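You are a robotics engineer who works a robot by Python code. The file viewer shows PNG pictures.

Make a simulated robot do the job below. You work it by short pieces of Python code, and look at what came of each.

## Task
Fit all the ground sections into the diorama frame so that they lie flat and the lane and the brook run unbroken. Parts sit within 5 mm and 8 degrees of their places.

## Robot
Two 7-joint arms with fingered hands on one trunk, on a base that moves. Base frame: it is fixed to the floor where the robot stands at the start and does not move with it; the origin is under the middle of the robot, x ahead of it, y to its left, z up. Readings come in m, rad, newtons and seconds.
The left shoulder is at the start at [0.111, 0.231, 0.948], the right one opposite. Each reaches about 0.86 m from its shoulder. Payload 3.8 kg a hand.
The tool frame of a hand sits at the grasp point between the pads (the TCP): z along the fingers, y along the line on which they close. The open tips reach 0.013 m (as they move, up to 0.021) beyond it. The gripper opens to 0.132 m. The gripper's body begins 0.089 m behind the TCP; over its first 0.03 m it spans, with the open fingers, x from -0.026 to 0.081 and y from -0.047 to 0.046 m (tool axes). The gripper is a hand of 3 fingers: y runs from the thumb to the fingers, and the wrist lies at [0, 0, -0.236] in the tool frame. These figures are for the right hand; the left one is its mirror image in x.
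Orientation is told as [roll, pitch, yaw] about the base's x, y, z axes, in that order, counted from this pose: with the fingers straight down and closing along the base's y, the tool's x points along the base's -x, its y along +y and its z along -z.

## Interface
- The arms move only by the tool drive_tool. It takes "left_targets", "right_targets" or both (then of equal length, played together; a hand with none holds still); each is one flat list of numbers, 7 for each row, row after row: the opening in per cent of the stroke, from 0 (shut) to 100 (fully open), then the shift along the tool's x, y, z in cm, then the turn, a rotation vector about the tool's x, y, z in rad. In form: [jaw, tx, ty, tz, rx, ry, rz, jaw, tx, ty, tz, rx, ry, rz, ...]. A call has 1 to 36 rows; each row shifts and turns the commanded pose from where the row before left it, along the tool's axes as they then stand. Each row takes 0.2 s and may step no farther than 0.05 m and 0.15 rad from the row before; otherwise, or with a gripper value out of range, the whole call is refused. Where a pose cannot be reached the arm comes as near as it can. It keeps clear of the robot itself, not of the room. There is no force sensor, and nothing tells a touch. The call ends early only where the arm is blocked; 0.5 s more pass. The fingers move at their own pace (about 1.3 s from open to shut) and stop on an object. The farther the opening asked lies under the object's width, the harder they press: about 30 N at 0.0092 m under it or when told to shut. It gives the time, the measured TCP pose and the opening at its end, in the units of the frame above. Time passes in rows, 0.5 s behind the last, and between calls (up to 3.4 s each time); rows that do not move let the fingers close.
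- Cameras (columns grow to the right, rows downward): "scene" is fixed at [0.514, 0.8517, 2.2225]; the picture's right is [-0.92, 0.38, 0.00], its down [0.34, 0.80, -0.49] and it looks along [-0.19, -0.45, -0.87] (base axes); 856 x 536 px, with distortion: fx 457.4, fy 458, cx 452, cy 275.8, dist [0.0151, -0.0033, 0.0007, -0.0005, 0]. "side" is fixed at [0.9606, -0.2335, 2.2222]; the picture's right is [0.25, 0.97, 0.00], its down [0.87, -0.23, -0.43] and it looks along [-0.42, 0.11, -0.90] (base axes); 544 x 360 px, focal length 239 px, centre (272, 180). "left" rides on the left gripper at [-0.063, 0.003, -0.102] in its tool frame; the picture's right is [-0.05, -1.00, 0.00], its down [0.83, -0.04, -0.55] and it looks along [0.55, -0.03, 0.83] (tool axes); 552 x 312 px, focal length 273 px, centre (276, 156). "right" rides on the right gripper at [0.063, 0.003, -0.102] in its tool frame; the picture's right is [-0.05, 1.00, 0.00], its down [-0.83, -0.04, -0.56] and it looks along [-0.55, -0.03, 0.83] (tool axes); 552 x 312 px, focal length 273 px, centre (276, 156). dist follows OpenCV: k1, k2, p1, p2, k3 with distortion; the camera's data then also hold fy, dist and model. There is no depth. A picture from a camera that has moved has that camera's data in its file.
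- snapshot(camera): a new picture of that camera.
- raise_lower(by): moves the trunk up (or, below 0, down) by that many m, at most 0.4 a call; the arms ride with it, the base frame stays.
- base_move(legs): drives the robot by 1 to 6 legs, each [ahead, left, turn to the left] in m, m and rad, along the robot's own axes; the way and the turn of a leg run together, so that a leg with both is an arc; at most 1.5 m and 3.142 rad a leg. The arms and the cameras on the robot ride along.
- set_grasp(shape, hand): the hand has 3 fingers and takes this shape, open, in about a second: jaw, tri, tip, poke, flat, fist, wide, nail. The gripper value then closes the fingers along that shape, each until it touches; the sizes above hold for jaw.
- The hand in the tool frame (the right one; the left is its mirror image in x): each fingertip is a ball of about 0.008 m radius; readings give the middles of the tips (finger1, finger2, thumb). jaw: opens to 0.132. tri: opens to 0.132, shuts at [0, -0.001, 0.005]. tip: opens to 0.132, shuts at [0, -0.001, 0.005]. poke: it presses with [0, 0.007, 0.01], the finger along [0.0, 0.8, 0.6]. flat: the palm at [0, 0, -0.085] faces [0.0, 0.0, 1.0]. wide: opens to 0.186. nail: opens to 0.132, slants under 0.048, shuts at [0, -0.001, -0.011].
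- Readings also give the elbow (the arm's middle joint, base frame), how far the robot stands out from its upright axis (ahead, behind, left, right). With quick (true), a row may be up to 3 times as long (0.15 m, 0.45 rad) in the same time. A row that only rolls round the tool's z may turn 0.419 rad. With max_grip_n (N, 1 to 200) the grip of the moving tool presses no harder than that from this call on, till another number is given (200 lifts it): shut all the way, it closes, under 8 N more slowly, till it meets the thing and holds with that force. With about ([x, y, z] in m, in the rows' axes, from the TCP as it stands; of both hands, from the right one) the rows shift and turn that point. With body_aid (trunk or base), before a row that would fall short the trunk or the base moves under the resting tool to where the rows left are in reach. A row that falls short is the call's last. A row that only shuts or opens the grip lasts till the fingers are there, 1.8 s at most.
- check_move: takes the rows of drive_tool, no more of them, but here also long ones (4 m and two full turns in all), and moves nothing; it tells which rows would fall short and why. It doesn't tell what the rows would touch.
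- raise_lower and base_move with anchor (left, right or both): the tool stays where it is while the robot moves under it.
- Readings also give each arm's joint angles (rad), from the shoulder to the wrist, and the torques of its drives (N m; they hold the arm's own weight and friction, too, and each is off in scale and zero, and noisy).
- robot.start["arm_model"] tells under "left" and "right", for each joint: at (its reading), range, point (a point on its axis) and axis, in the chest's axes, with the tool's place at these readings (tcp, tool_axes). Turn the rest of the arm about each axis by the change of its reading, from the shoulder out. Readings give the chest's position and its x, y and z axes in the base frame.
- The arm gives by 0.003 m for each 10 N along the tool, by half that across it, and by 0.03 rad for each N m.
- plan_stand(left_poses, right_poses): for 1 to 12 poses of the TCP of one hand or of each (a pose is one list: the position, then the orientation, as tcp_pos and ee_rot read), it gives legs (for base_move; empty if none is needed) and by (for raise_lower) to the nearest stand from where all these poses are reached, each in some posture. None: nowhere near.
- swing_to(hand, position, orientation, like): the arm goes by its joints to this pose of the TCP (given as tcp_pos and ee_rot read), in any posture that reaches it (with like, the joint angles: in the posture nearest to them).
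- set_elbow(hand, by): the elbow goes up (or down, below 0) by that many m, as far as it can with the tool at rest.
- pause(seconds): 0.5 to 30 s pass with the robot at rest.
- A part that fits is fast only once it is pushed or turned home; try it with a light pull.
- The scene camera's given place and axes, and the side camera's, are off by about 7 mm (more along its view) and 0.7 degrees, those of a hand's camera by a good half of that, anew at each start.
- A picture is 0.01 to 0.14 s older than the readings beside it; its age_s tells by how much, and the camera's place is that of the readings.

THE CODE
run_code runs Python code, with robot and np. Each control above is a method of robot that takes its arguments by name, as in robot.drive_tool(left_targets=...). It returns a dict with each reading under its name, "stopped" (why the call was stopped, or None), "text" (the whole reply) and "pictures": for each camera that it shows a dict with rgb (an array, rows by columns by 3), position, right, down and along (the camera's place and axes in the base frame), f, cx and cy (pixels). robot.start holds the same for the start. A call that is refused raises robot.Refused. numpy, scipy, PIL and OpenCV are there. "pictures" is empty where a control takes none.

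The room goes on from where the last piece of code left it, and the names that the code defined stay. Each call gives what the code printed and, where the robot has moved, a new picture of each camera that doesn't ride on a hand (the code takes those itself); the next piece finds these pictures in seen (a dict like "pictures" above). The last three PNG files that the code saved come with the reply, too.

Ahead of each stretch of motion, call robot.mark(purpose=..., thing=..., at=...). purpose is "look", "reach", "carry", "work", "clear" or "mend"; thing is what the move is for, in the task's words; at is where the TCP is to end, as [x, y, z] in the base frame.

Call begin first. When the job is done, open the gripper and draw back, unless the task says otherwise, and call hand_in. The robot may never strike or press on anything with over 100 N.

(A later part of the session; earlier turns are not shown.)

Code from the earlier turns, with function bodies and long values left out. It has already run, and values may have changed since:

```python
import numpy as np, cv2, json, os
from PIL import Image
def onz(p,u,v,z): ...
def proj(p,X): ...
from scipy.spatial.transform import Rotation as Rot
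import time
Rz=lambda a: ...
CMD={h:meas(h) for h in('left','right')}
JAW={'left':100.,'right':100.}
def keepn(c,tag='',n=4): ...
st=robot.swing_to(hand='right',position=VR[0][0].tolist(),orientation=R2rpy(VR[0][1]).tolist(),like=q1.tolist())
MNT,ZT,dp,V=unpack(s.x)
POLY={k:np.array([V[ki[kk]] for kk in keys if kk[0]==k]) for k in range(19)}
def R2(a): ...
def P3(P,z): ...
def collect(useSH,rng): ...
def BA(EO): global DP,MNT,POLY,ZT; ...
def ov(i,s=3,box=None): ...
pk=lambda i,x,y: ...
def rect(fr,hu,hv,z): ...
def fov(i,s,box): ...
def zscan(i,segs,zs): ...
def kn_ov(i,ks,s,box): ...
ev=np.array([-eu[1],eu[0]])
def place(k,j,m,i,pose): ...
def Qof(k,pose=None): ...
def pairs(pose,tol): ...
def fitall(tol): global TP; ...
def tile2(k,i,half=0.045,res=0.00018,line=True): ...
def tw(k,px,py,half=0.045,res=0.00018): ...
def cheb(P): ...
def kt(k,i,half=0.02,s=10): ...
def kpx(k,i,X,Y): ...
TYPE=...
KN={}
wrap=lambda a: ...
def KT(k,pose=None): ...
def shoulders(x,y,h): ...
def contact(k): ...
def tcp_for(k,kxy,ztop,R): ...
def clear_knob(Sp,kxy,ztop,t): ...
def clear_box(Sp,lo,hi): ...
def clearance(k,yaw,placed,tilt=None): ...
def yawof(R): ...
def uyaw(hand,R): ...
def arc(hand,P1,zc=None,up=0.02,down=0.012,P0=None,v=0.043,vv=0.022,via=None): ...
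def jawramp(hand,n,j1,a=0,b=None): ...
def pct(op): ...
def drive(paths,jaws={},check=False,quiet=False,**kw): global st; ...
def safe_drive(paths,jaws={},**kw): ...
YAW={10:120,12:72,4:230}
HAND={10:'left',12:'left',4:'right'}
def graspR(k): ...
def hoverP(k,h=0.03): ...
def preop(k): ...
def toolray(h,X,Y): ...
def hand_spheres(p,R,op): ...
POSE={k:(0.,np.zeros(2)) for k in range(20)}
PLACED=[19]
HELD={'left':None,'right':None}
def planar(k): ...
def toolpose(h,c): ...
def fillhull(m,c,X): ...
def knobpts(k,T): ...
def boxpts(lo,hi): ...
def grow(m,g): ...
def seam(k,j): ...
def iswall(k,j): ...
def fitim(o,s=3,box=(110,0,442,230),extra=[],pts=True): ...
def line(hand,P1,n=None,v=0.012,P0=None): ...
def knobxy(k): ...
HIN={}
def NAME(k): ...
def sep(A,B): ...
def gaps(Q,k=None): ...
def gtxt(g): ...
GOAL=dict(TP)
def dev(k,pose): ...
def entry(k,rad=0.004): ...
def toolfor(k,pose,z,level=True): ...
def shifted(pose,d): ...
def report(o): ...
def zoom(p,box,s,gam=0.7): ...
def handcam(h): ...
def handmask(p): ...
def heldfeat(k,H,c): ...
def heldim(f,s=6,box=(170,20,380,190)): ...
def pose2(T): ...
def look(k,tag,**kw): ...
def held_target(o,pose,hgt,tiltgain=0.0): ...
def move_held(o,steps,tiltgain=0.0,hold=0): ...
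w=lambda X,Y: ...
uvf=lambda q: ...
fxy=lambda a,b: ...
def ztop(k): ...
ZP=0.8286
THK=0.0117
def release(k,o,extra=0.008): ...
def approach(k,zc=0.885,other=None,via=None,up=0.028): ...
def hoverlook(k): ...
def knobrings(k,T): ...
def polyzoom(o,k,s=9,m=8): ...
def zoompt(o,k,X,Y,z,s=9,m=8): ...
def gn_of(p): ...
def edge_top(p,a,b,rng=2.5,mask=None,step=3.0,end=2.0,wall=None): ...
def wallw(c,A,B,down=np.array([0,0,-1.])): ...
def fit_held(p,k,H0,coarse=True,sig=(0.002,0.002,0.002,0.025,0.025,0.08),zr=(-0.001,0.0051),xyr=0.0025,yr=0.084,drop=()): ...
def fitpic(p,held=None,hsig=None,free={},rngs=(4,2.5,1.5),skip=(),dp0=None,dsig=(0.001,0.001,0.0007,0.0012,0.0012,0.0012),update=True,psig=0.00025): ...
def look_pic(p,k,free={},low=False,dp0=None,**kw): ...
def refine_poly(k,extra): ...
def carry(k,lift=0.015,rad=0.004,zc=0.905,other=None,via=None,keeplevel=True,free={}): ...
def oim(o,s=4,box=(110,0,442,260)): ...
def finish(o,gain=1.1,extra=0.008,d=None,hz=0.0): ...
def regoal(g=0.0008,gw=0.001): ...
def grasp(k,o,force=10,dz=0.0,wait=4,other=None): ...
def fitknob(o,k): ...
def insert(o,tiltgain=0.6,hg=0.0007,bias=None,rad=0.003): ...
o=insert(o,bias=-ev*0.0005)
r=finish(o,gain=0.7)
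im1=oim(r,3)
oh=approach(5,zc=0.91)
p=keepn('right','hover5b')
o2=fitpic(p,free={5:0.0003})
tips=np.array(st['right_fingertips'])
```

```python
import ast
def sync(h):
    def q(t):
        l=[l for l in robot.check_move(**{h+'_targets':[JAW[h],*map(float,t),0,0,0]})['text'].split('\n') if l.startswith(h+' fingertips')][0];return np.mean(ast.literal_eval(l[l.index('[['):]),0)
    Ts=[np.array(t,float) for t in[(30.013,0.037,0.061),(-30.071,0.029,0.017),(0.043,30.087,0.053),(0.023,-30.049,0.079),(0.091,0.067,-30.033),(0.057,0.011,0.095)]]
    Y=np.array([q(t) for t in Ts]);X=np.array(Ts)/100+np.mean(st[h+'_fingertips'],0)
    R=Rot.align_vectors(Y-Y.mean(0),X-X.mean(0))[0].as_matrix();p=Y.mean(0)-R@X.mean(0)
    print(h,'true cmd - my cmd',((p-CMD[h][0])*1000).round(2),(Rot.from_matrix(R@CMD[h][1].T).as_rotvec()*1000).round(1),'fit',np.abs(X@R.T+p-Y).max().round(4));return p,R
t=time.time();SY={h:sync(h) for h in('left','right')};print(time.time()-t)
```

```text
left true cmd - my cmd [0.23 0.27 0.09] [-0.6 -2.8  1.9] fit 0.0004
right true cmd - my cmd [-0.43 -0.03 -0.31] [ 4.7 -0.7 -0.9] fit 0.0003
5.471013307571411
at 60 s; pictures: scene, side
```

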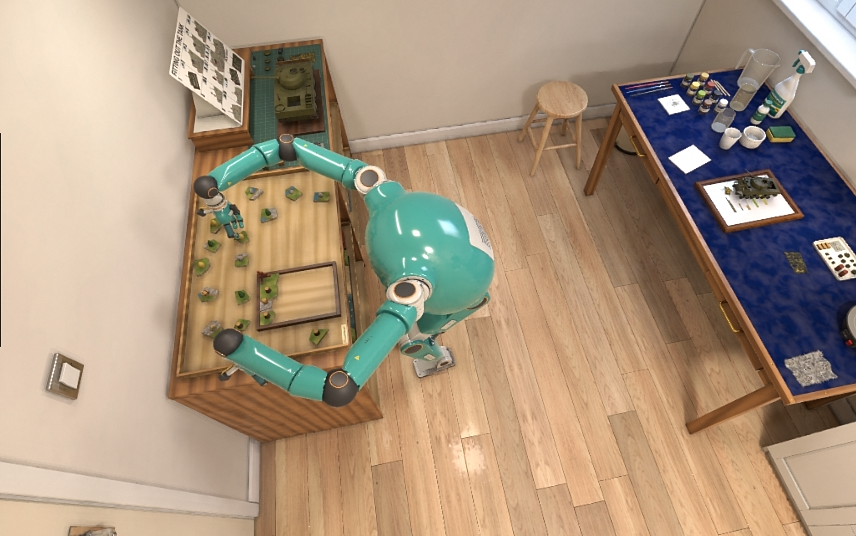

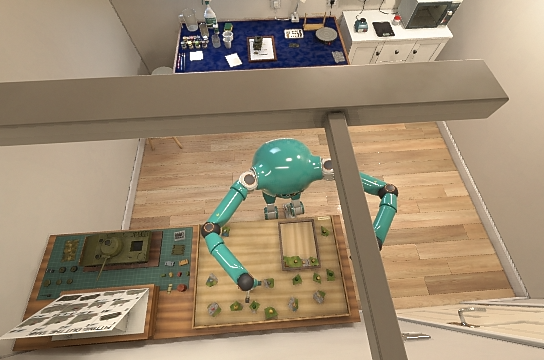

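```python
CMD.update(SY)
def nudge_knob(o,k,dx,dy,z=0.008):
    R,t=o['Ts'][k];X=R@np.r_[KN[k],z]+t;u,v=proj(o['c'],X);KN[k]=(R.T@(onz(o['c'],u+dx,v+dy,X[2])-t))[:2]
def grasp(k,o,force=10,dz=0.0,wait=4,other=None,eg=0.3):
    h=HAND[k];R=graspR(k);tgt=tcp_for(k,knobxy(k),ZT+dz,R);err=o['tool'][0]-CMD[h][0]
    robot.mark(purpose="reach",thing=NAME(k),at=tgt.tolist())
    path=line(h,(tgt-err*eg-[0,0,0.0003],R));paths={};jaws={}
    if other:
        h2,P2,zc2,j2=other;n2,s2=arc(h2,P2,zc=zc2,up=0.028);n=max(n2,len(path)+11);j=[JAW[h]]*(len(path)+1)+[0]*(n-len(path)-1);path+=[path[-1]]*(n-len(path))
        paths[h2]=s2(n);jaws[h2]=jawramp(h2,n,j2,n//2,n)
    else: j=[JAW[h]]*len(path)+[0]*(1+wait);path+=[path[-1]]*(1+wait)
    paths[h]=path;jaws[h]=j;safe_drive(paths,jaws,max_grip_n=force);print('tips',st[h+'_fingertips'])
    p=keepn(h,'grasp%d'%k);HELD[h]=(k,)
    g=fitpic(p,skip=(k,),rngs=(3,1.5));tp,tR=g['tool'];T=planar(k);H0=(tR.T@T[0],tR.T@(T[1]-tp))
    f=fit_held(p,k,H0,sig=(0.002,0.002,0.0008,0.02,0.02,0.06),zr=(-0.001,0.0011),xyr=0.0035);HIN[k]=f['H'];print(f['txt'])
    print('tool-target mm',((tp-tgt)*1000).round(1),'arm err',((tp-CMD[h][0])*1000).round(1),'knob in tool',((HIN[k][0]@np.r_[KN[k],0]+HIN[k][1])*1000).round(1),'expected open',round(contact(k)[0],4))
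    return f
nudge_knob(o2,5,-2.3,-0.3)
f=grasp(5,o2)
Image.fromarray(heldim(f,5,(150,30,410,230))).save('a.png')
```

```text
right t 62.7 pos [ 0.8837 -0.324   0.836 ] err [-0.2  0.   0. ] [-0.  4. -3.] open 0.011 q [ 1.98  1.25 -1.21  1.4  -1.48  1.66 -0.83]
tips [[0.0127, 0.0133, 0.0047], [-0.012, 0.0128, 0.0047], [-0.0002, -0.0156, 0.0037]]
held d [-0.6 -1.3  0.1  2.4 -4.4 -8.9] sd [ 0.1  0.2  0.5 10.6 12.   6.2] t0:7/-0.0 b0:5/0.4 t1:14/0.0 b1:11/0.1 t3:9/0.0 t4:5/0.0 t5:24/0.0
tool-target mm [-0.4  0.7  1.3] arm err [-0.8  0.   0.8] knob in tool [-0.1  1.2 16.2] expected open 0.0142
at 63 s; pictures: scene, side, a.png
```

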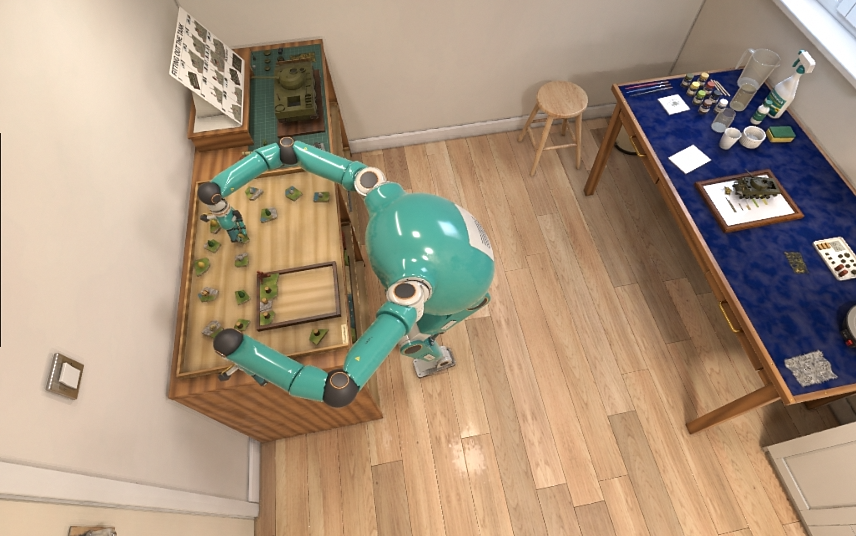

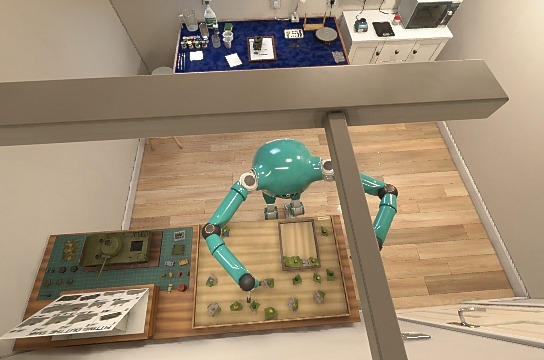

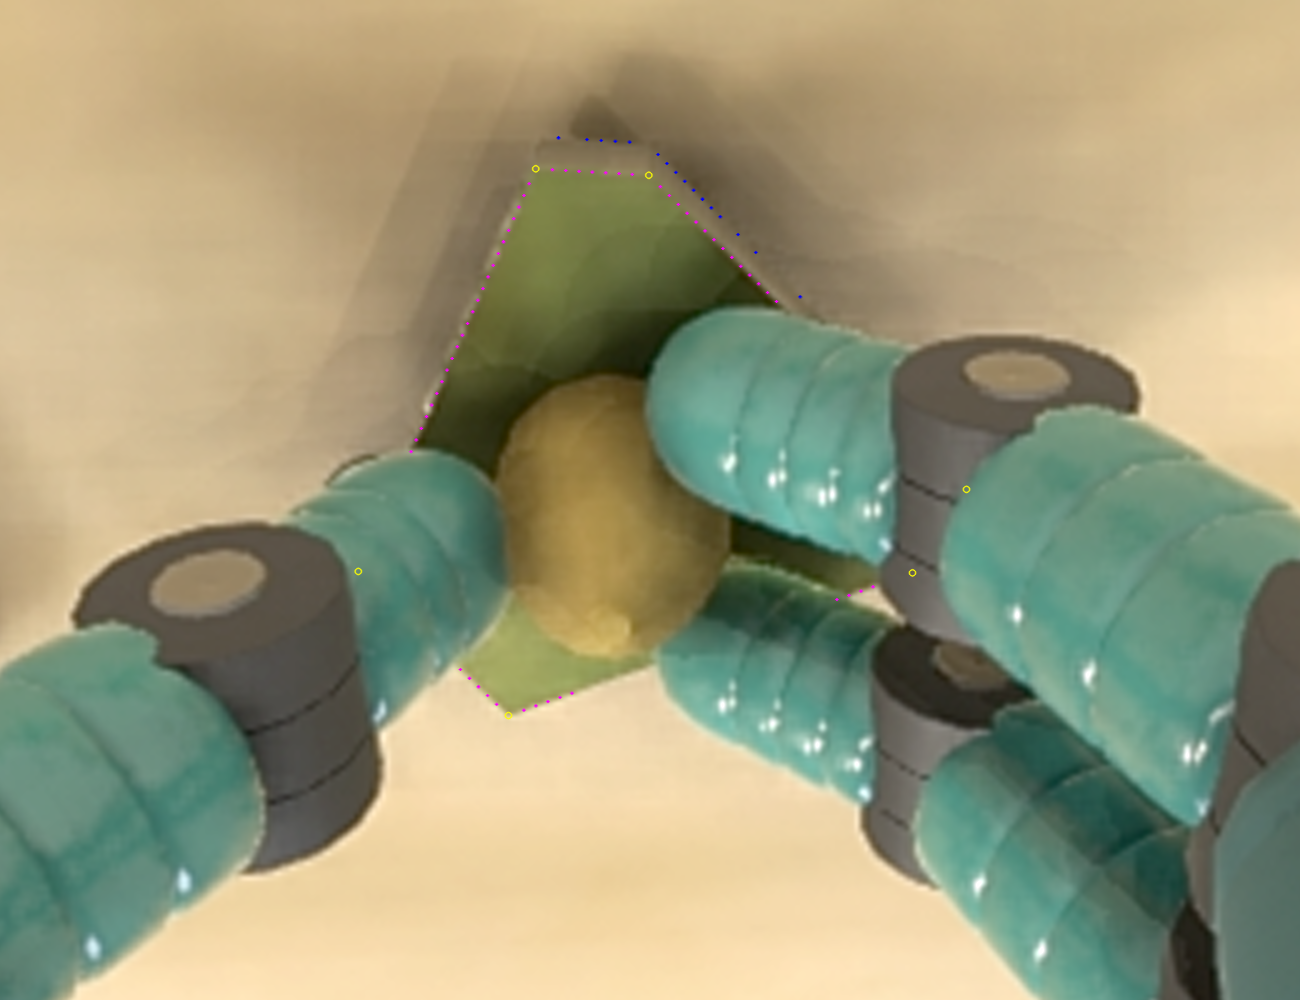

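```python
o=carry(5,zc=0.905,via=np.array([-0.025,-0.01]),other=('left',hoverP(8),0.905,preop(8)),free={10:0.0003,4:0.0004})
Image.fromarray(oim(o)).save('a.png')
```

```text
goal dev [ 0.2 -0.4  0.1] gaps 19:0.8 10:0.8 right:0.9 | entry [-3.5  2. ] 19:4.6 10:3.0 right:2.9
left t 67.7 pos [0.9472 0.0293 0.8674] err [1.4 0.9 1.9] [1. 4. 2.] open 0.0223 q [ 2.31  0.67 -1.5   0.99 -1.31  1.61  0.55]
right t 67.7 pos [ 0.7712 -0.0901  0.8593] err [ 0.8  1.1 -0.5] [-1. -1. -6.] open 0.0108 q [ 2.09  0.95 -1.14  1.88 -1.42  1.72 -2.58]
held d [  0.1   0.1  -0.2   7.9 -10.7  -3.9] sd [ 0.2  0.2  0.7 11.7 15.9  6.2] t0:7/-0.1 b0:6/0.1 t1:15/-0.0 t3:8/0.0 t4:5/0.0 t5:23/-0.0
dp [ 0.7  0.6 -1.   0.1 -0.3 -0.9] sd [0.31 0.25 0.31] | P4 d [-0.3 -0.1 -1.6] 1:12/-0.1 | P10 d [ 0.1  0.4 -1.4] 2:14/0.1 3:9/-0.2
   vs goal u,v -4.3 4.0 th -0.0; height 15.0; tilt [-0.2  0.9] gaps 19:5.9 10:3.0 right:5.0 | arm err [-0.5  2.2 -0.3] [-0. -2. -4.]
at 68 s; pictures: scene, side, a.png
```

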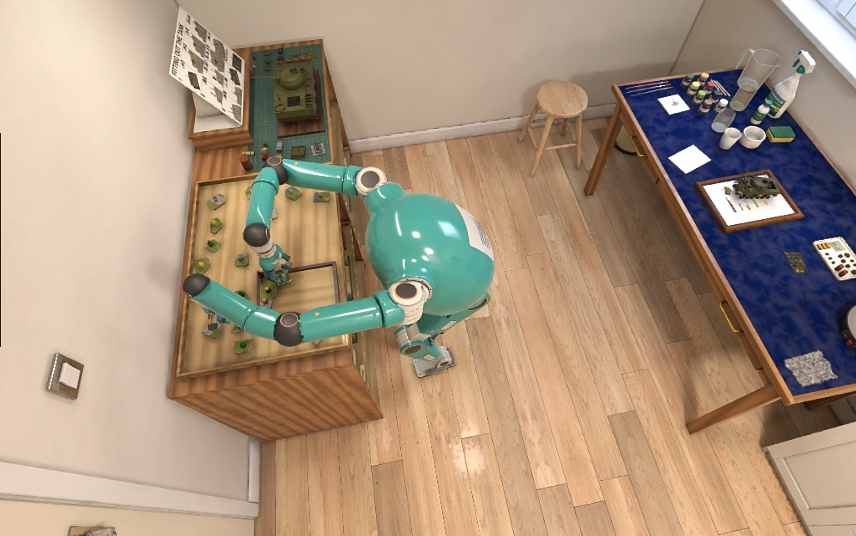

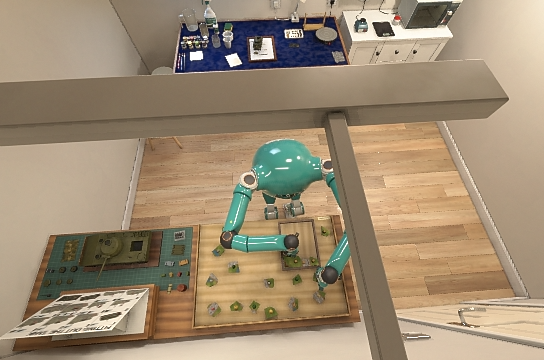

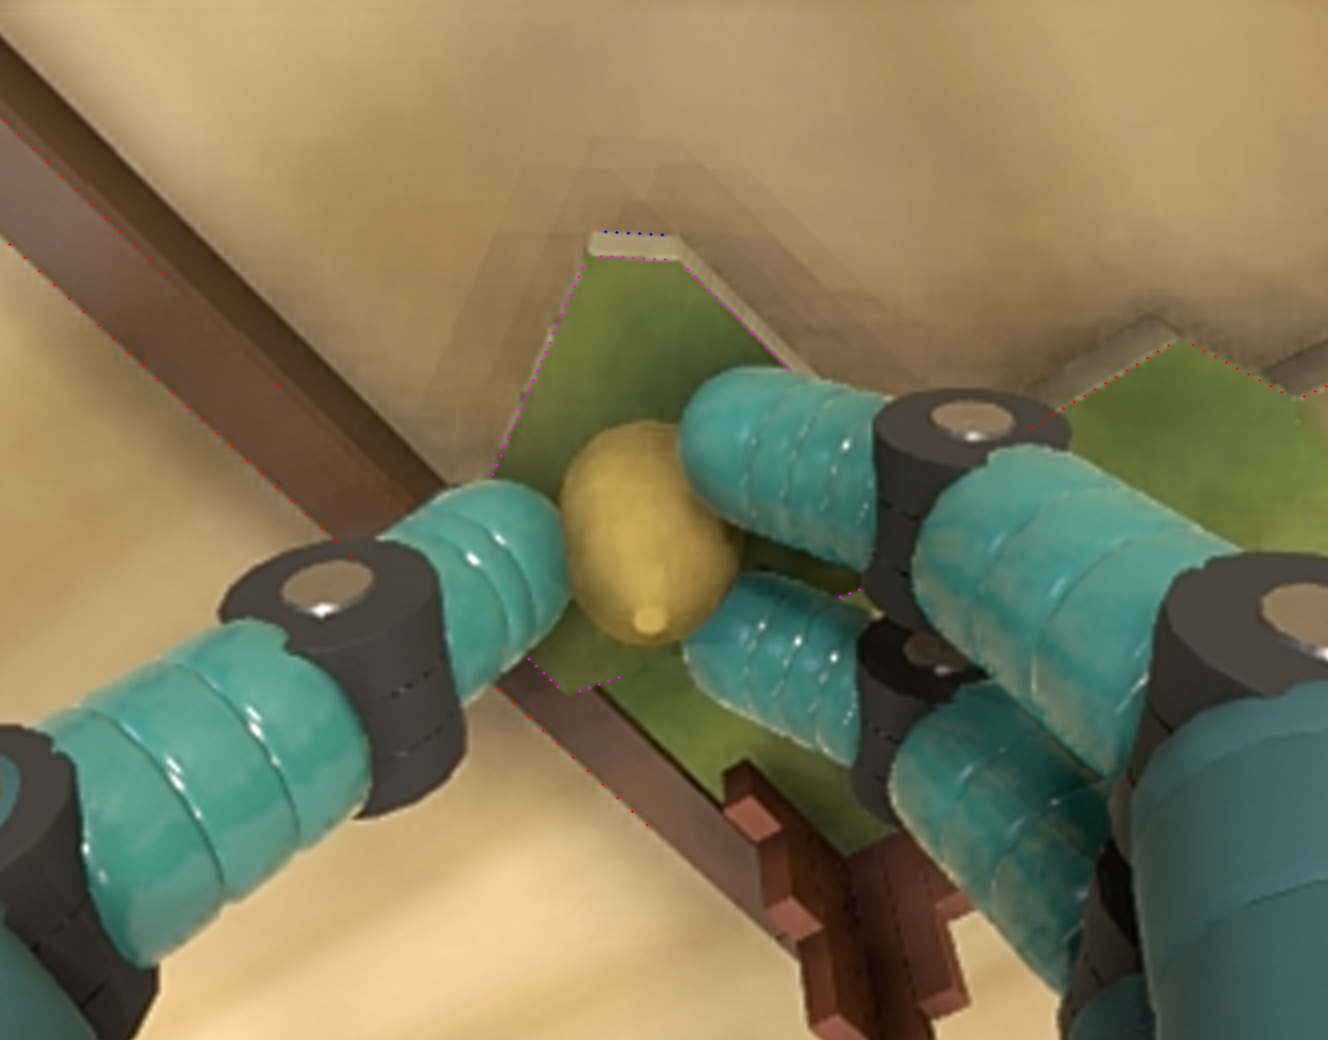

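```python
def held_target(o,pose,hgt,tiltgain=0.0,eg=1.0):
    k=o['held'];h=HAND[k];p,R=CMD[h];Rk,tk=o['Ts'][k];kb=Rk@np.r_[KN[k],-THK/2]+tk
    D=Rz(wrap(pose[0]-o['pose'][0]))
    if tiltgain:D=D@Rot.from_rotvec(tiltgain*np.cross(Rk[:,2],[0,0,1])).as_matrix()
    want=np.r_[KT(k,{k:pose}),ZP+hgt-THK/2];tp=o['tool'][0]
    return want+D@(tp-kb)-eg*(tp-p),D@R
def insert(o,tiltgain=0.6,hg=0.0004,bias=None,rad=0.003,eg=0.35):
    k=o['held'];h=HAND[k];regoal();d=entry(k,rad)
    if bias is not None:GOAL[k]=shifted(GOAL[k],bias);d=d-bias
    top=max(0.0128,min(o['z']-ZP-0.001,0.0145));path=[];P0=CMD[h]
    print('entry gaps',gtxt(gaps(Qof(k,GOAL)+d,k)),'goal gaps',gtxt(gaps(Qof(k,GOAL),k)))
    for pose,hgt,n in[(shifted(GOAL[k],d),top,1),(shifted(GOAL[k],d),0.0012,3),(GOAL[k],hg,2)]:
        P=held_target(o,pose,hgt,tiltgain,eg);path+=line(h,P,n,P0=P0);P0=P
    drive({h:path});return look(k,'in',low=2,dp0=o['x'][:6])
o=insert(o)
Image.fromarray(oim(o)).save('a.png')
```

```text
entry gaps 19:3.6 10:2.5 right:2.7 goal gaps 19:0.8 10:1.0 right:0.9
right t 69.1 pos [ 0.773  -0.0935  0.8469] err [-0.6  1.1  1.8] [-1.  3.  8.] open 0.0108 q [ 2.06  0.96 -1.14  1.88 -1.44  1.7  -2.61]
held d [ 0.  -0.  -0.   0.   0.1  3.6] sd [ 0.1  0.2  0.4  9.9  9.8 10.8] t0:7/0.0 t1:14/-0.1 t5:23/-0.0
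dp [ 1.9  0.9  0.7 -0.3 -0.8  0.1] sd [0.32 0.24 0.29]
   vs goal u,v 0.3 2.0 th 0.3; height 1.1; tilt [0.2 0.3] gaps 19:0.8 10:-0.2 right:2.9 | arm err [0.7 2.7 0.6] [1. 3. 5.]
at 69 s; pictures: scene, side, a.png
```

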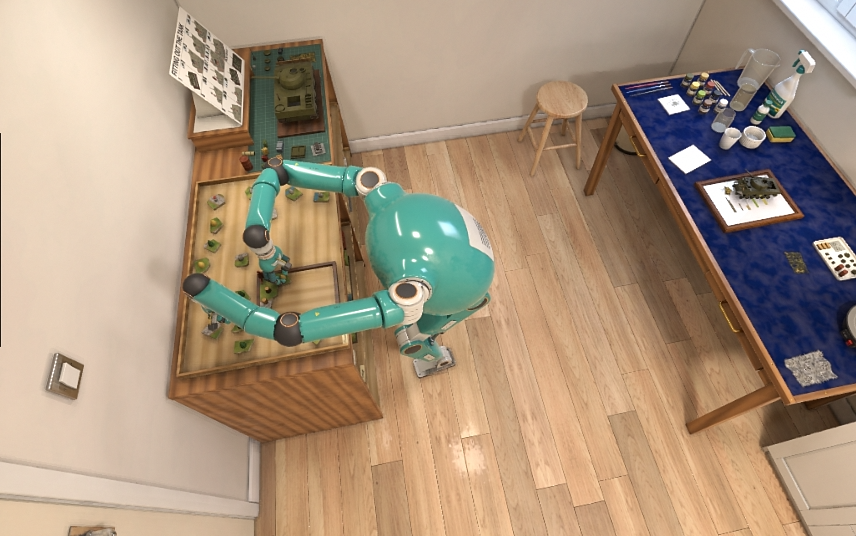

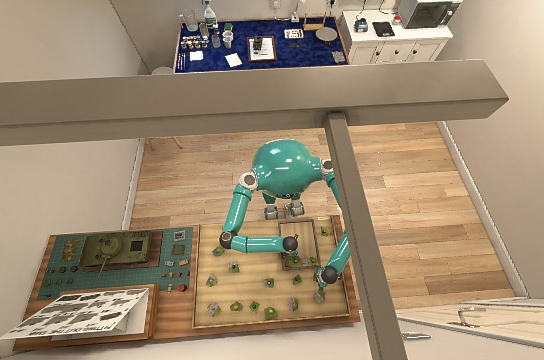

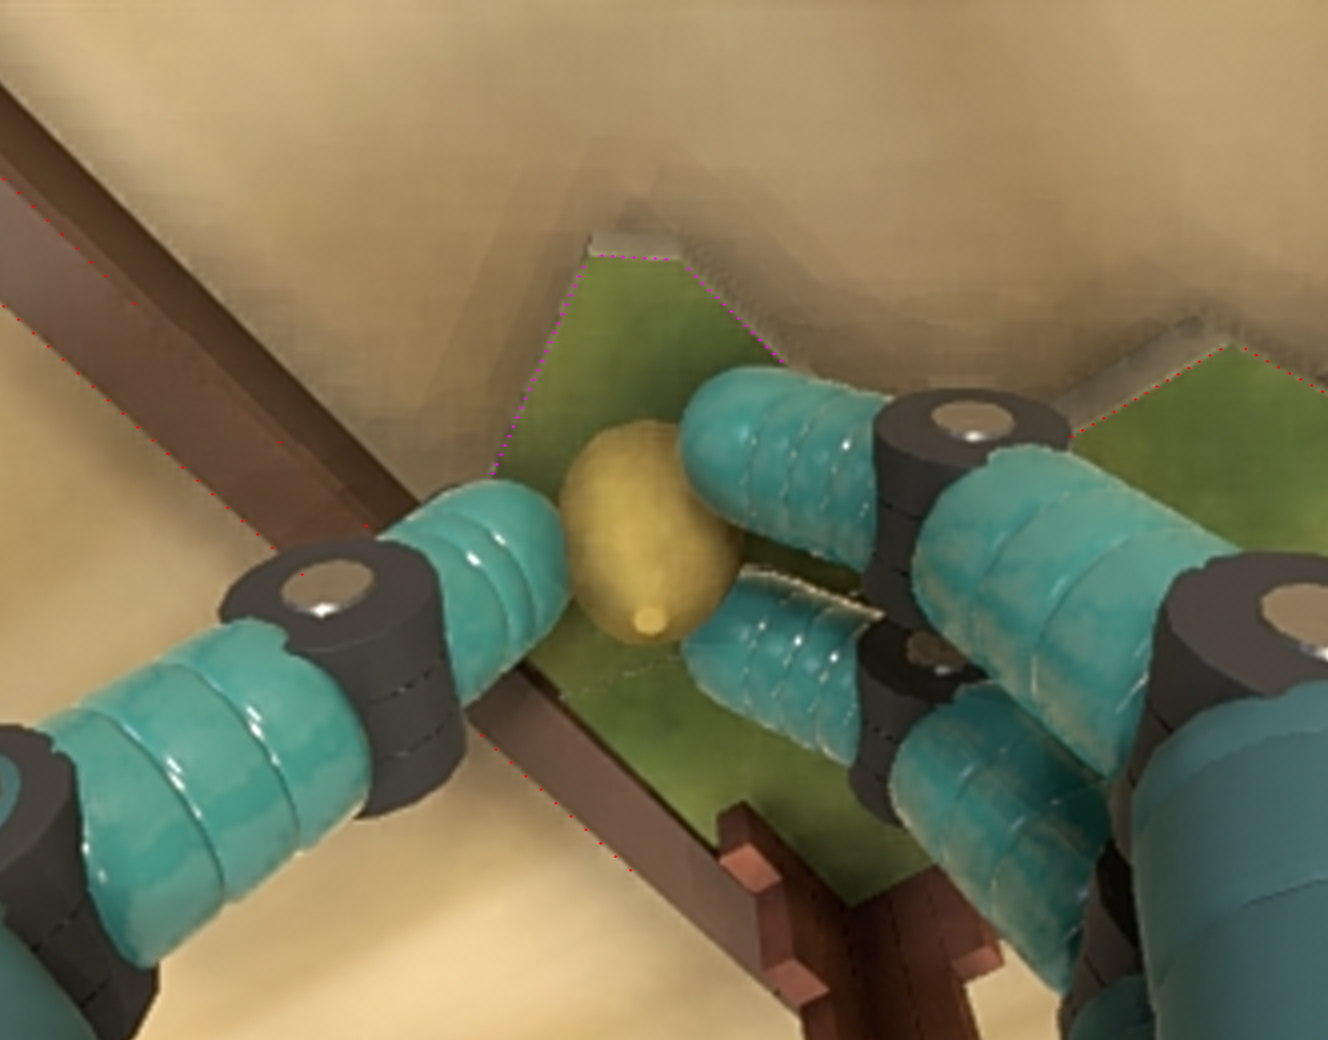

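```python
r=finish(o,gain=1.0)
Image.fromarray(oim(r)).save('a.png')
```

```text
open 0.0215 dp [ 0.7  1.2 -0.3  0.5  0.1 -0.5] sd [0.31 0.23 0.28] | P5 d [ 0.  -0.3  3. ] 0:6/0.0 1:11/-0.0 5:20/-0.0
   placed: dev [ 0.3 -0.7  0.3] gaps 19:0.6 10:1.1 right:0.7
at 71 s; pictures: scene, side, a.png
```

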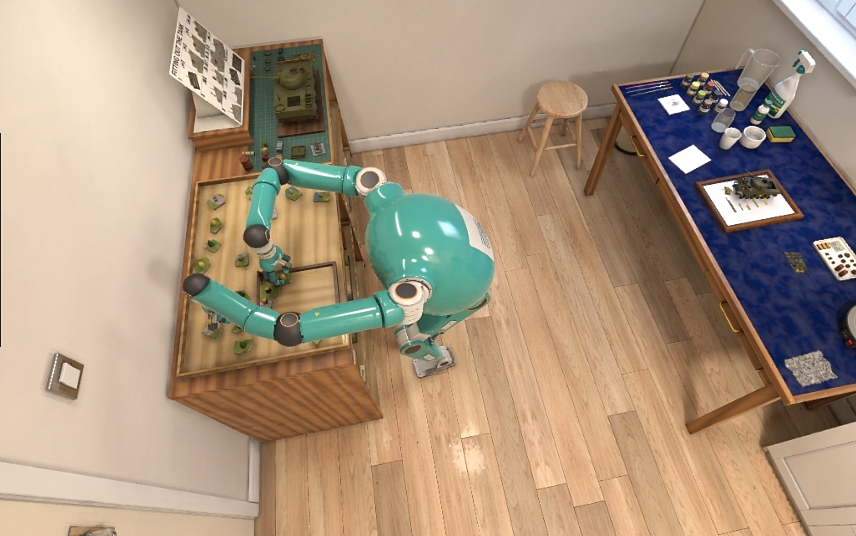

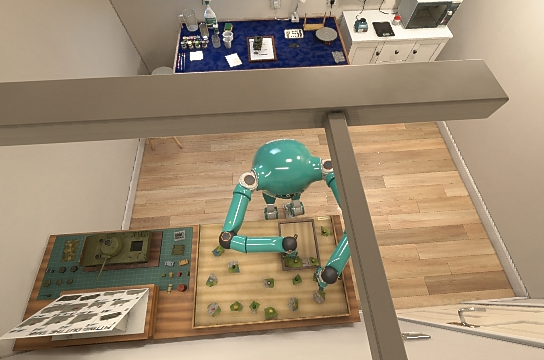

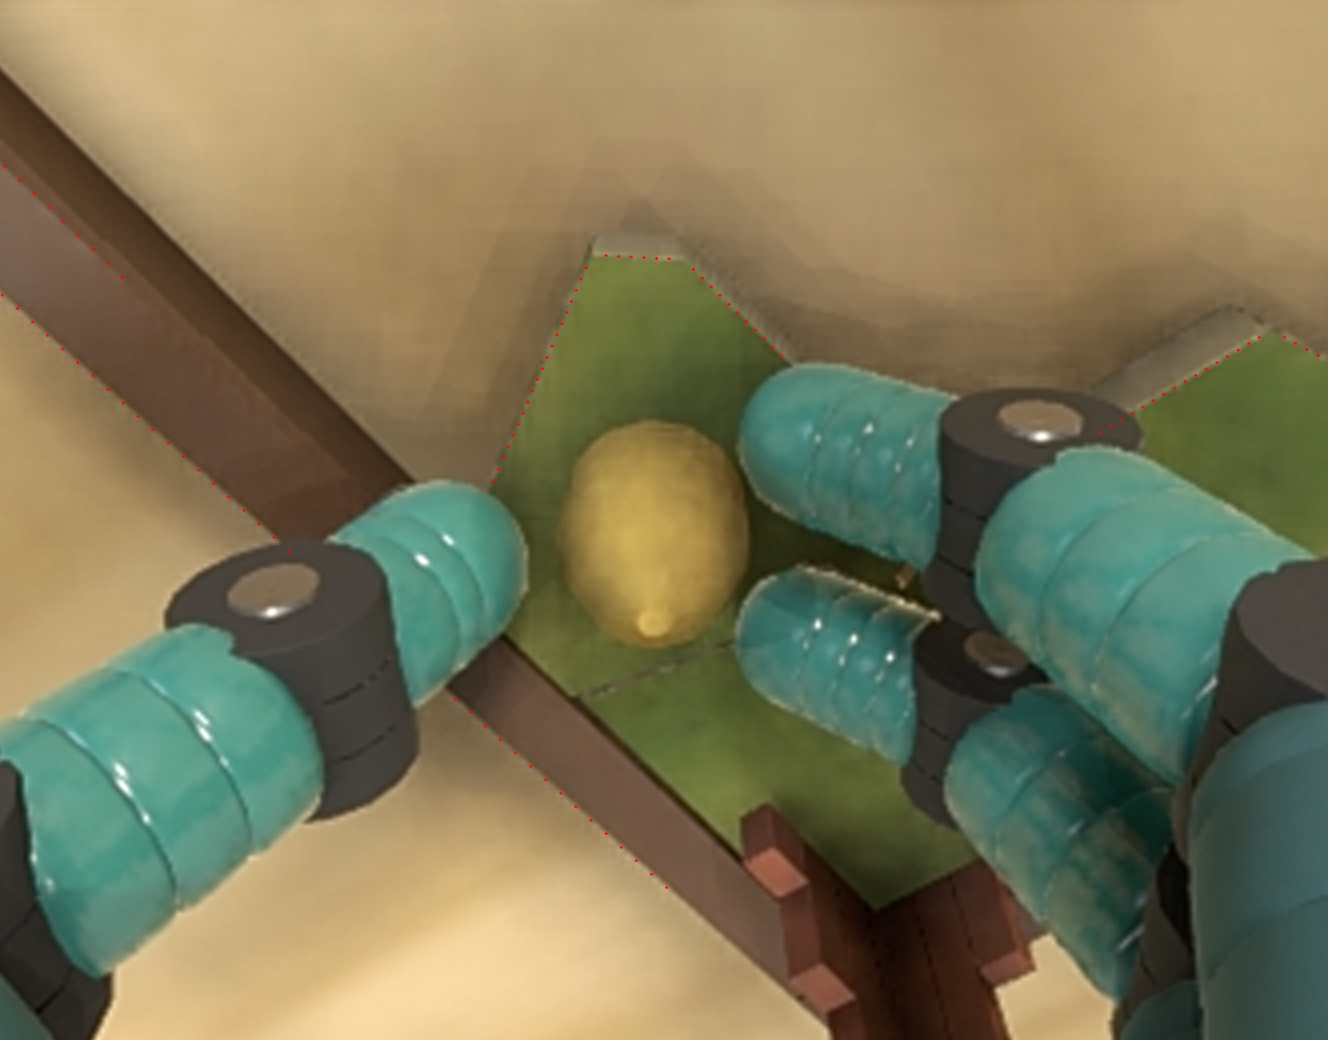

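```python
YAW[1]=258
oh=hoverlook(8);fitknob(oh,8)
f=grasp(8,oh,other=('right',hoverP(1),0.90,preop(1)))
Image.fromarray(heldim(f,4,(150,30,410,230))).save('a.png')
```

```text
dp [-1.9  1.4  0.7  0.4 -0.3 -0.5] sd [0.26 0.22 0.24] | P8 d [ 0.1  0.2 -5.3] 0:24/0.2 1:18/0.3 2:5/0.2 3:23/0.1
P8 vertex change mm [0.1 0.1 0.1 0.2] | close res 0:29/0.1 1:21/0.0 2:6/0.0 3:27/0.0
   arm err [1.3 1.2 1.1]
knob moved [ 0.1 -0.1]
right t 74.2 pos [ 0.6633 -0.4698  0.8651] err [-2.4 -1.  -0.4] [0. 2. 1.] open 0.0229 q [ 1.78  2.1  -1.18  2.   -1.24  1.51 -2.64]
left t 74.2 pos [0.9451 0.0275 0.8345] err [-0.5 -0.6 -0.4] [1. 4. 0.] open 0.0058 q [ 2.26  0.68 -1.51  1.03 -1.33  1.55  0.57]
tips [[-0.0126, 0.0054, 0.0055], [0.012, 0.0066, 0.0048], [-0.0002, -0.0151, 0.0036]]
held d [  0.8  -2.4   0.2  -0.6  -1.4 -95.4] sd [ 0.3  0.2  0.5 13.7  8.8  9.5] t0:16/0.0 t1:10/0.0 t3:24/0.0 b3:29/0.3
tool-target mm [-1.3  0.4 -1. ] arm err [-0.9  0.8 -0.3] knob in tool [ 0.7 -1.3 14. ] expected open 0.0075
at 74 s; pictures: scene, side, a.png
```

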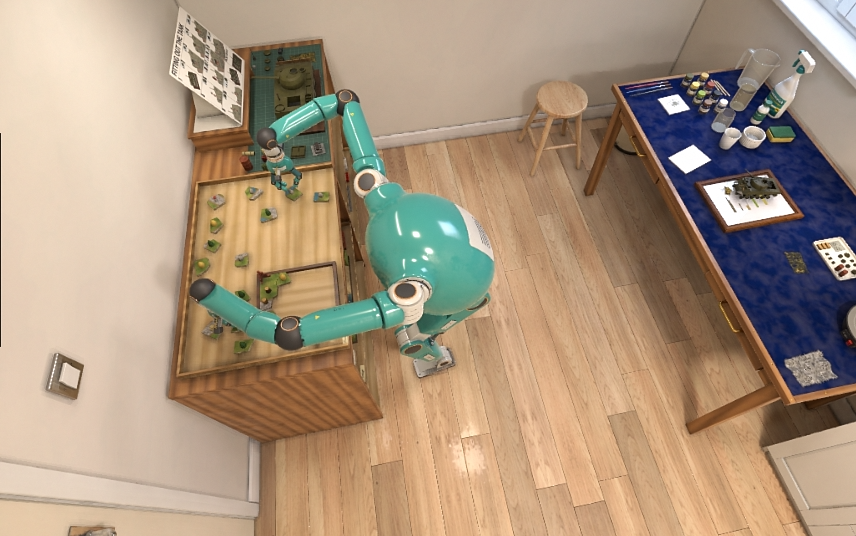

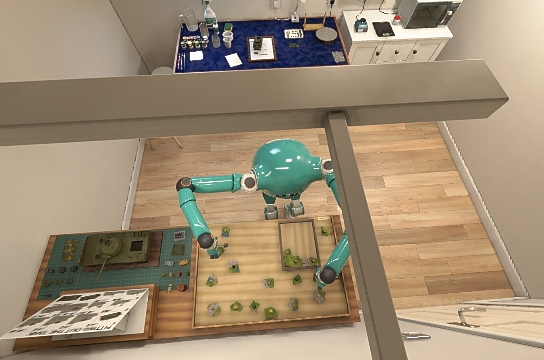

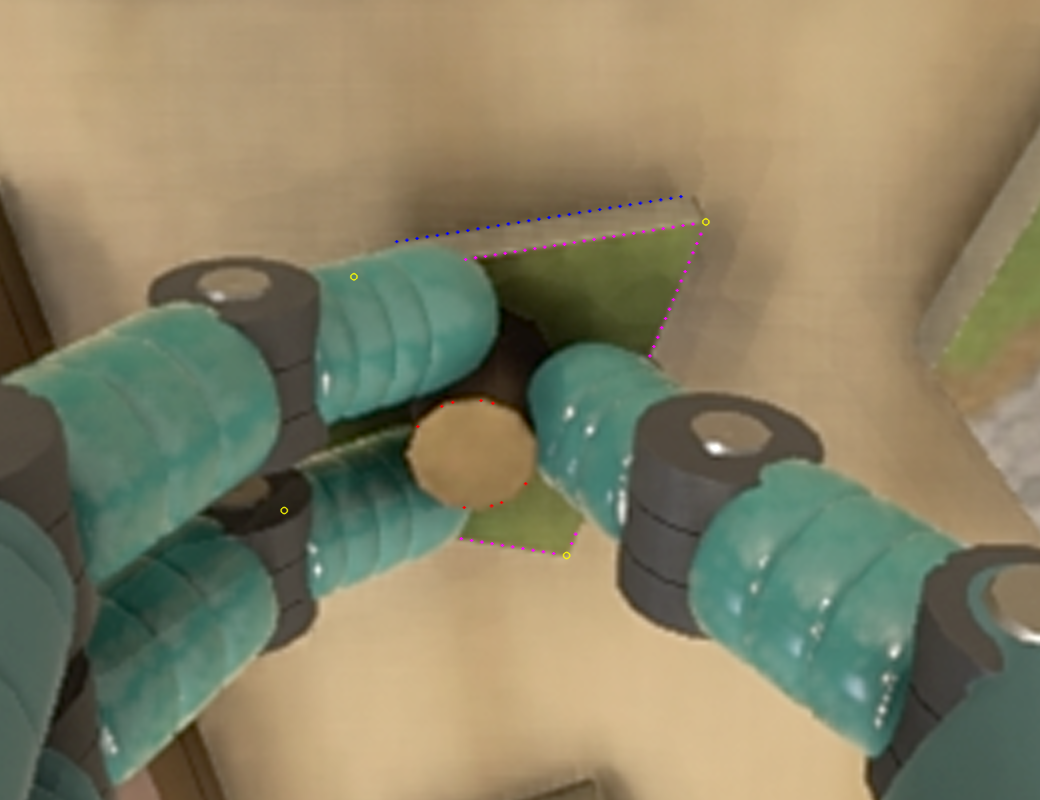

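```python
def finish(o,gain=1.0,extra=0.007,d=None,hz=0.0):
    k=o['held'];h=HAND[k];pose=o['pose'];dd=(KT(k,GOAL)-KT(k,{k:pose}))*gain if d is None else d
    th=pose[0]+wrap(GOAL[k][0]-pose[0]);np_=(th,KT(k,{k:pose})+dd-R2(th)@KN[k])
    P1=held_target(o,np_,o['z']-ZP);P2=held_target(o,np_,min(hz,o['z']-ZP))
    robot.mark(purpose="carry",thing=NAME(k),at=P2[0].tolist())
    kt=HIN[k][0]@np.r_[KN[k],0.009]+HIN[k][1];off=abs(kt[1]-contact(k)[1])
    j=pct(contact(k)[0]+max(extra,2*off+0.0045));drive({h:[P1,P2,P2,P2]},{h:[0,0,0,j]},quiet=True)
    HELD[h]=None;POSE[k]=GOAL[k];PLACED.append(k);p=keepn(h,'free%d'%k)
    r=fitpic(p,free={k:0.0008},dp0=o['x'][:6]);print('open',st[h+'_opening'],r['txt']);print('   placed: dev',dev(k,POSE[k]),'gaps',gtxt(gaps(Qof(k,POSE),k)));return r
o=carry(8,zc=0.905,free={5:0.0004})
Image.fromarray(oim(o,3)).save('a.png')
```

```text
goal dev [ 0.3 -0.3  0.2] gaps 5:1.0 right:1.1 | entry [-3.5  2. ] 5:3.2 right:3.0
left t 77.5 pos [ 0.7351 -0.0895  0.8596] err [-1.4 -1.4  2. ] [ 2.  2. -2.] open 0.0053 q [ 2.33  0.57 -1.35  1.65 -1.34  1.57  0.17]
held d [ -0.    0.1   0.    5.3   4.3 -13.1] sd [ 0.3  0.3  0.7 16.  10.9 11. ] t0:15/0.1 t1:10/0.1 t3:22/-0.0 b3:29/0.3
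dp [-0.2  0.8 -0.1  0.2 -0.  -0.3] sd [0.45 0.26 0.41] | P5 d [ 0.1  0.1 -3.2] 0:4/0.0 1:19/-0.0 5:26/0.0
   vs goal u,v -4.6 1.4 th 0.8; height 16.4; tilt [0.2 0.5] gaps 5:4.1 right:2.2 | arm err [-1.1 -0.4  1.5] [0. 4. 0.]
at 77 s; pictures: scene, side, a.png
```

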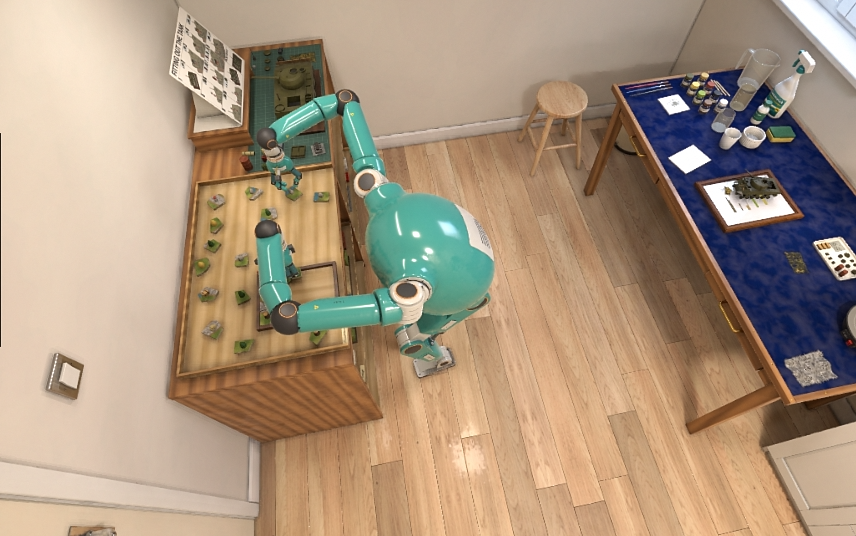

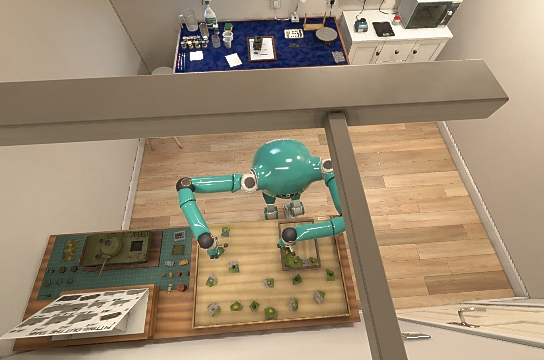

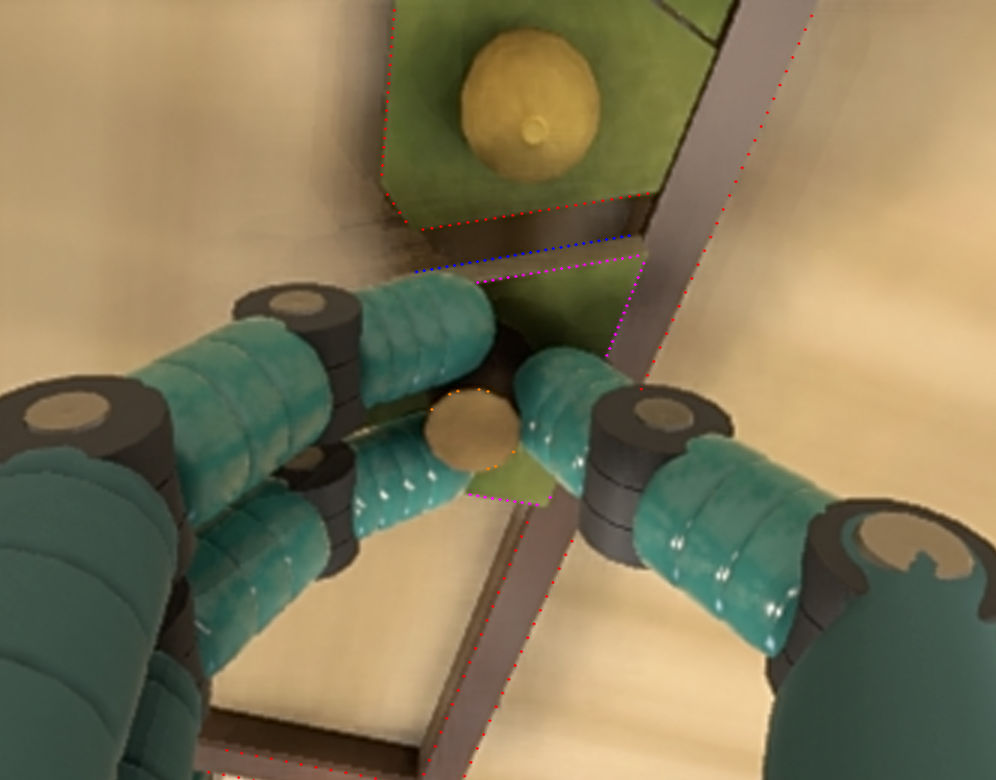

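```python
def path_clear(h,path,jaws=None,ignore=()):
    worst=(1,None);k=HELD[h][0] if HELD[h] else None;P=[CMD[h]]+list(path);J=[JAW[h]]+list(jaws or [JAW[h]]*len(path));busy={v[0] for v in HELD.values() if v}
    for i in range(len(path)):
        for s in(0.33,0.66,1.0):
            p=P[i][0]*(1-s)+P[i+1][0]*s;R=P[i+1][1] if s>0.5 else P[i][1];op=max(J[i+1]/100*0.1318,contact(k)[0] if k is not None else 0);Sp=hand_spheres(p,R,op)
            if k is not None:
                Q=np.vstack([POLY[k],(POLY[k]+np.roll(POLY[k],1,0))/2,(POLY[k]+KN[k])/2]);X=(P3(Q,-THK)@HIN[k][0].T+HIN[k][1])@R.T+p;Sp=np.vstack([Sp,np.c_[X,np.zeros(len(X))]])
            c=[(clear_knob(Sp,knobxy(m),ztop(m),TYPE[m]),m) for m in range(19) if m not in busy and m not in ignore and np.linalg.norm(knobxy(m)-p[:2])<0.1]
            c+=[(clear_box(Sp,(0.113,-0.092,0),(0.123,-0.06,ZP+0.06)),'ruin'),(clear_box(Sp,(0.08,-0.092,0),(0.123,-0.082,ZP+0.055)),'ruin'),(clear_box(Sp,(-1,0.21,0),(1,0.22,0.838)),'tray'),(clear_box(Sp,(0.369,-1,0),(0.38,0.22,0.838)),'tray')]
            c=min(c,key=lambda x:x[0])
            if c[0]<worst[0]:worst=(c[0],c[1],i)
    return worst
def safe_drive(paths,jaws={},minclear=0.001,**kw):
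    for h in paths:
        ign=[m for m in range(19) if min(np.linalg.norm(knobxy(m)-q[:2]) for q in(CMD[h][0],paths[h][-1][0]))<0.012]
        w=path_clear(h,paths[h],jaws.get(h),ign);print('   clearance',h,round(w[0]*1000,1),w[1:],'rows',len(paths[h]))
        if w[0]<minclear:raise RuntimeError('too close')
    ck=drive(paths,jaws,check=True)
    if ck!=['every row is in reach']: raise RuntimeError(str(ck))
    return drive(paths,jaws,**kw)
def okin(o):
    k=o['held'];return np.linalg.norm(KT(k,GOAL)-KT(k,{k:o['pose']}))<0.0028 and o['z']-ZP<0.0025 and np.linalg.norm(o['Ts'][k][0][:2,2])<0.035
o=insert(o);im0=oim(o,3)
assert okin(o)
r=finish(o,gain=0.9);Image.fromarray(np.hstack([im0[:,150:850],oim(r,3)[:,150:850]])).save('a.png')
YAW[7]=90
oh=approach(7,zc=0.92,via=np.array([0,0.02]))
Image.fromarray(fitim(oh,3,(110,0,442,200),knobrings(7,oh['Ts'][7]))).save('b.png')
```

```text
entry gaps 5:2.6 right:2.6 goal gaps 5:0.9 right:1.1
left t 79.1 pos [ 0.7392 -0.0907  0.8434] err [-0.8 -0.1  0.8] [ 2.  2. -1.] open 0.0053 q [ 2.31  0.56 -1.37  1.64 -1.36  1.56  0.14]
held d [-0.   0.   0.   0.4 -0.4  0.7] sd [ 0.3  0.3  0.4  9.8  7.6 20.5] t1:10/0.0
dp [-0.4  0.8  0.2  0.1  0.1 -0.1] sd [0.42 0.22 0.37]
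   vs goal u,v -0.3 1.5 th -0.2; height 0.2; tilt [-0.  0.] gaps 5:0.6 right:2.6 | arm err [-0.5  1.3  0.4] [ 3.  3. -2.]
open 0.0216 dp [-0.6  1.3  0.1  0.2  0.1 -0.2] sd [0.67 0.22 0.43] | P8 d [ 0.5 -0.3  2.8] 1:16/0.0 2:3/0.0
   placed: dev [ 0.9 -0.4  0.3] gaps 5:0.4 right:0.9
   clearance left 12.6 (5, 0) rows 16
left t 84.4 pos [ 0.9222 -0.086   0.8671] err [ 0.1 -0.8  1.6] [3. 2. 1.] open 0.0254 q [ 2.38  0.34 -1.52  0.68 -1.28  1.63  0.93]
dp [-0.7  0.4 -0.5  0.8 -0.3  0.5] sd [0.26 0.24 0.21] | P7 d [0.1 0.2 0.7] 0:22/0.1 1:12/0.1 2:22/0.1 3:3/-0.0 4:21/0.0
P7 vertex change mm [0.1 0.4 0.1 0.4 0.7] | close res 0:26/-0.0 1:15/-0.2 2:26/-0.0 3:4/-0.3 4:26/-0.0
   arm err [-1.   0.4 -0.1]
at 84 s; pictures: scene, side, a.png, b.png
```

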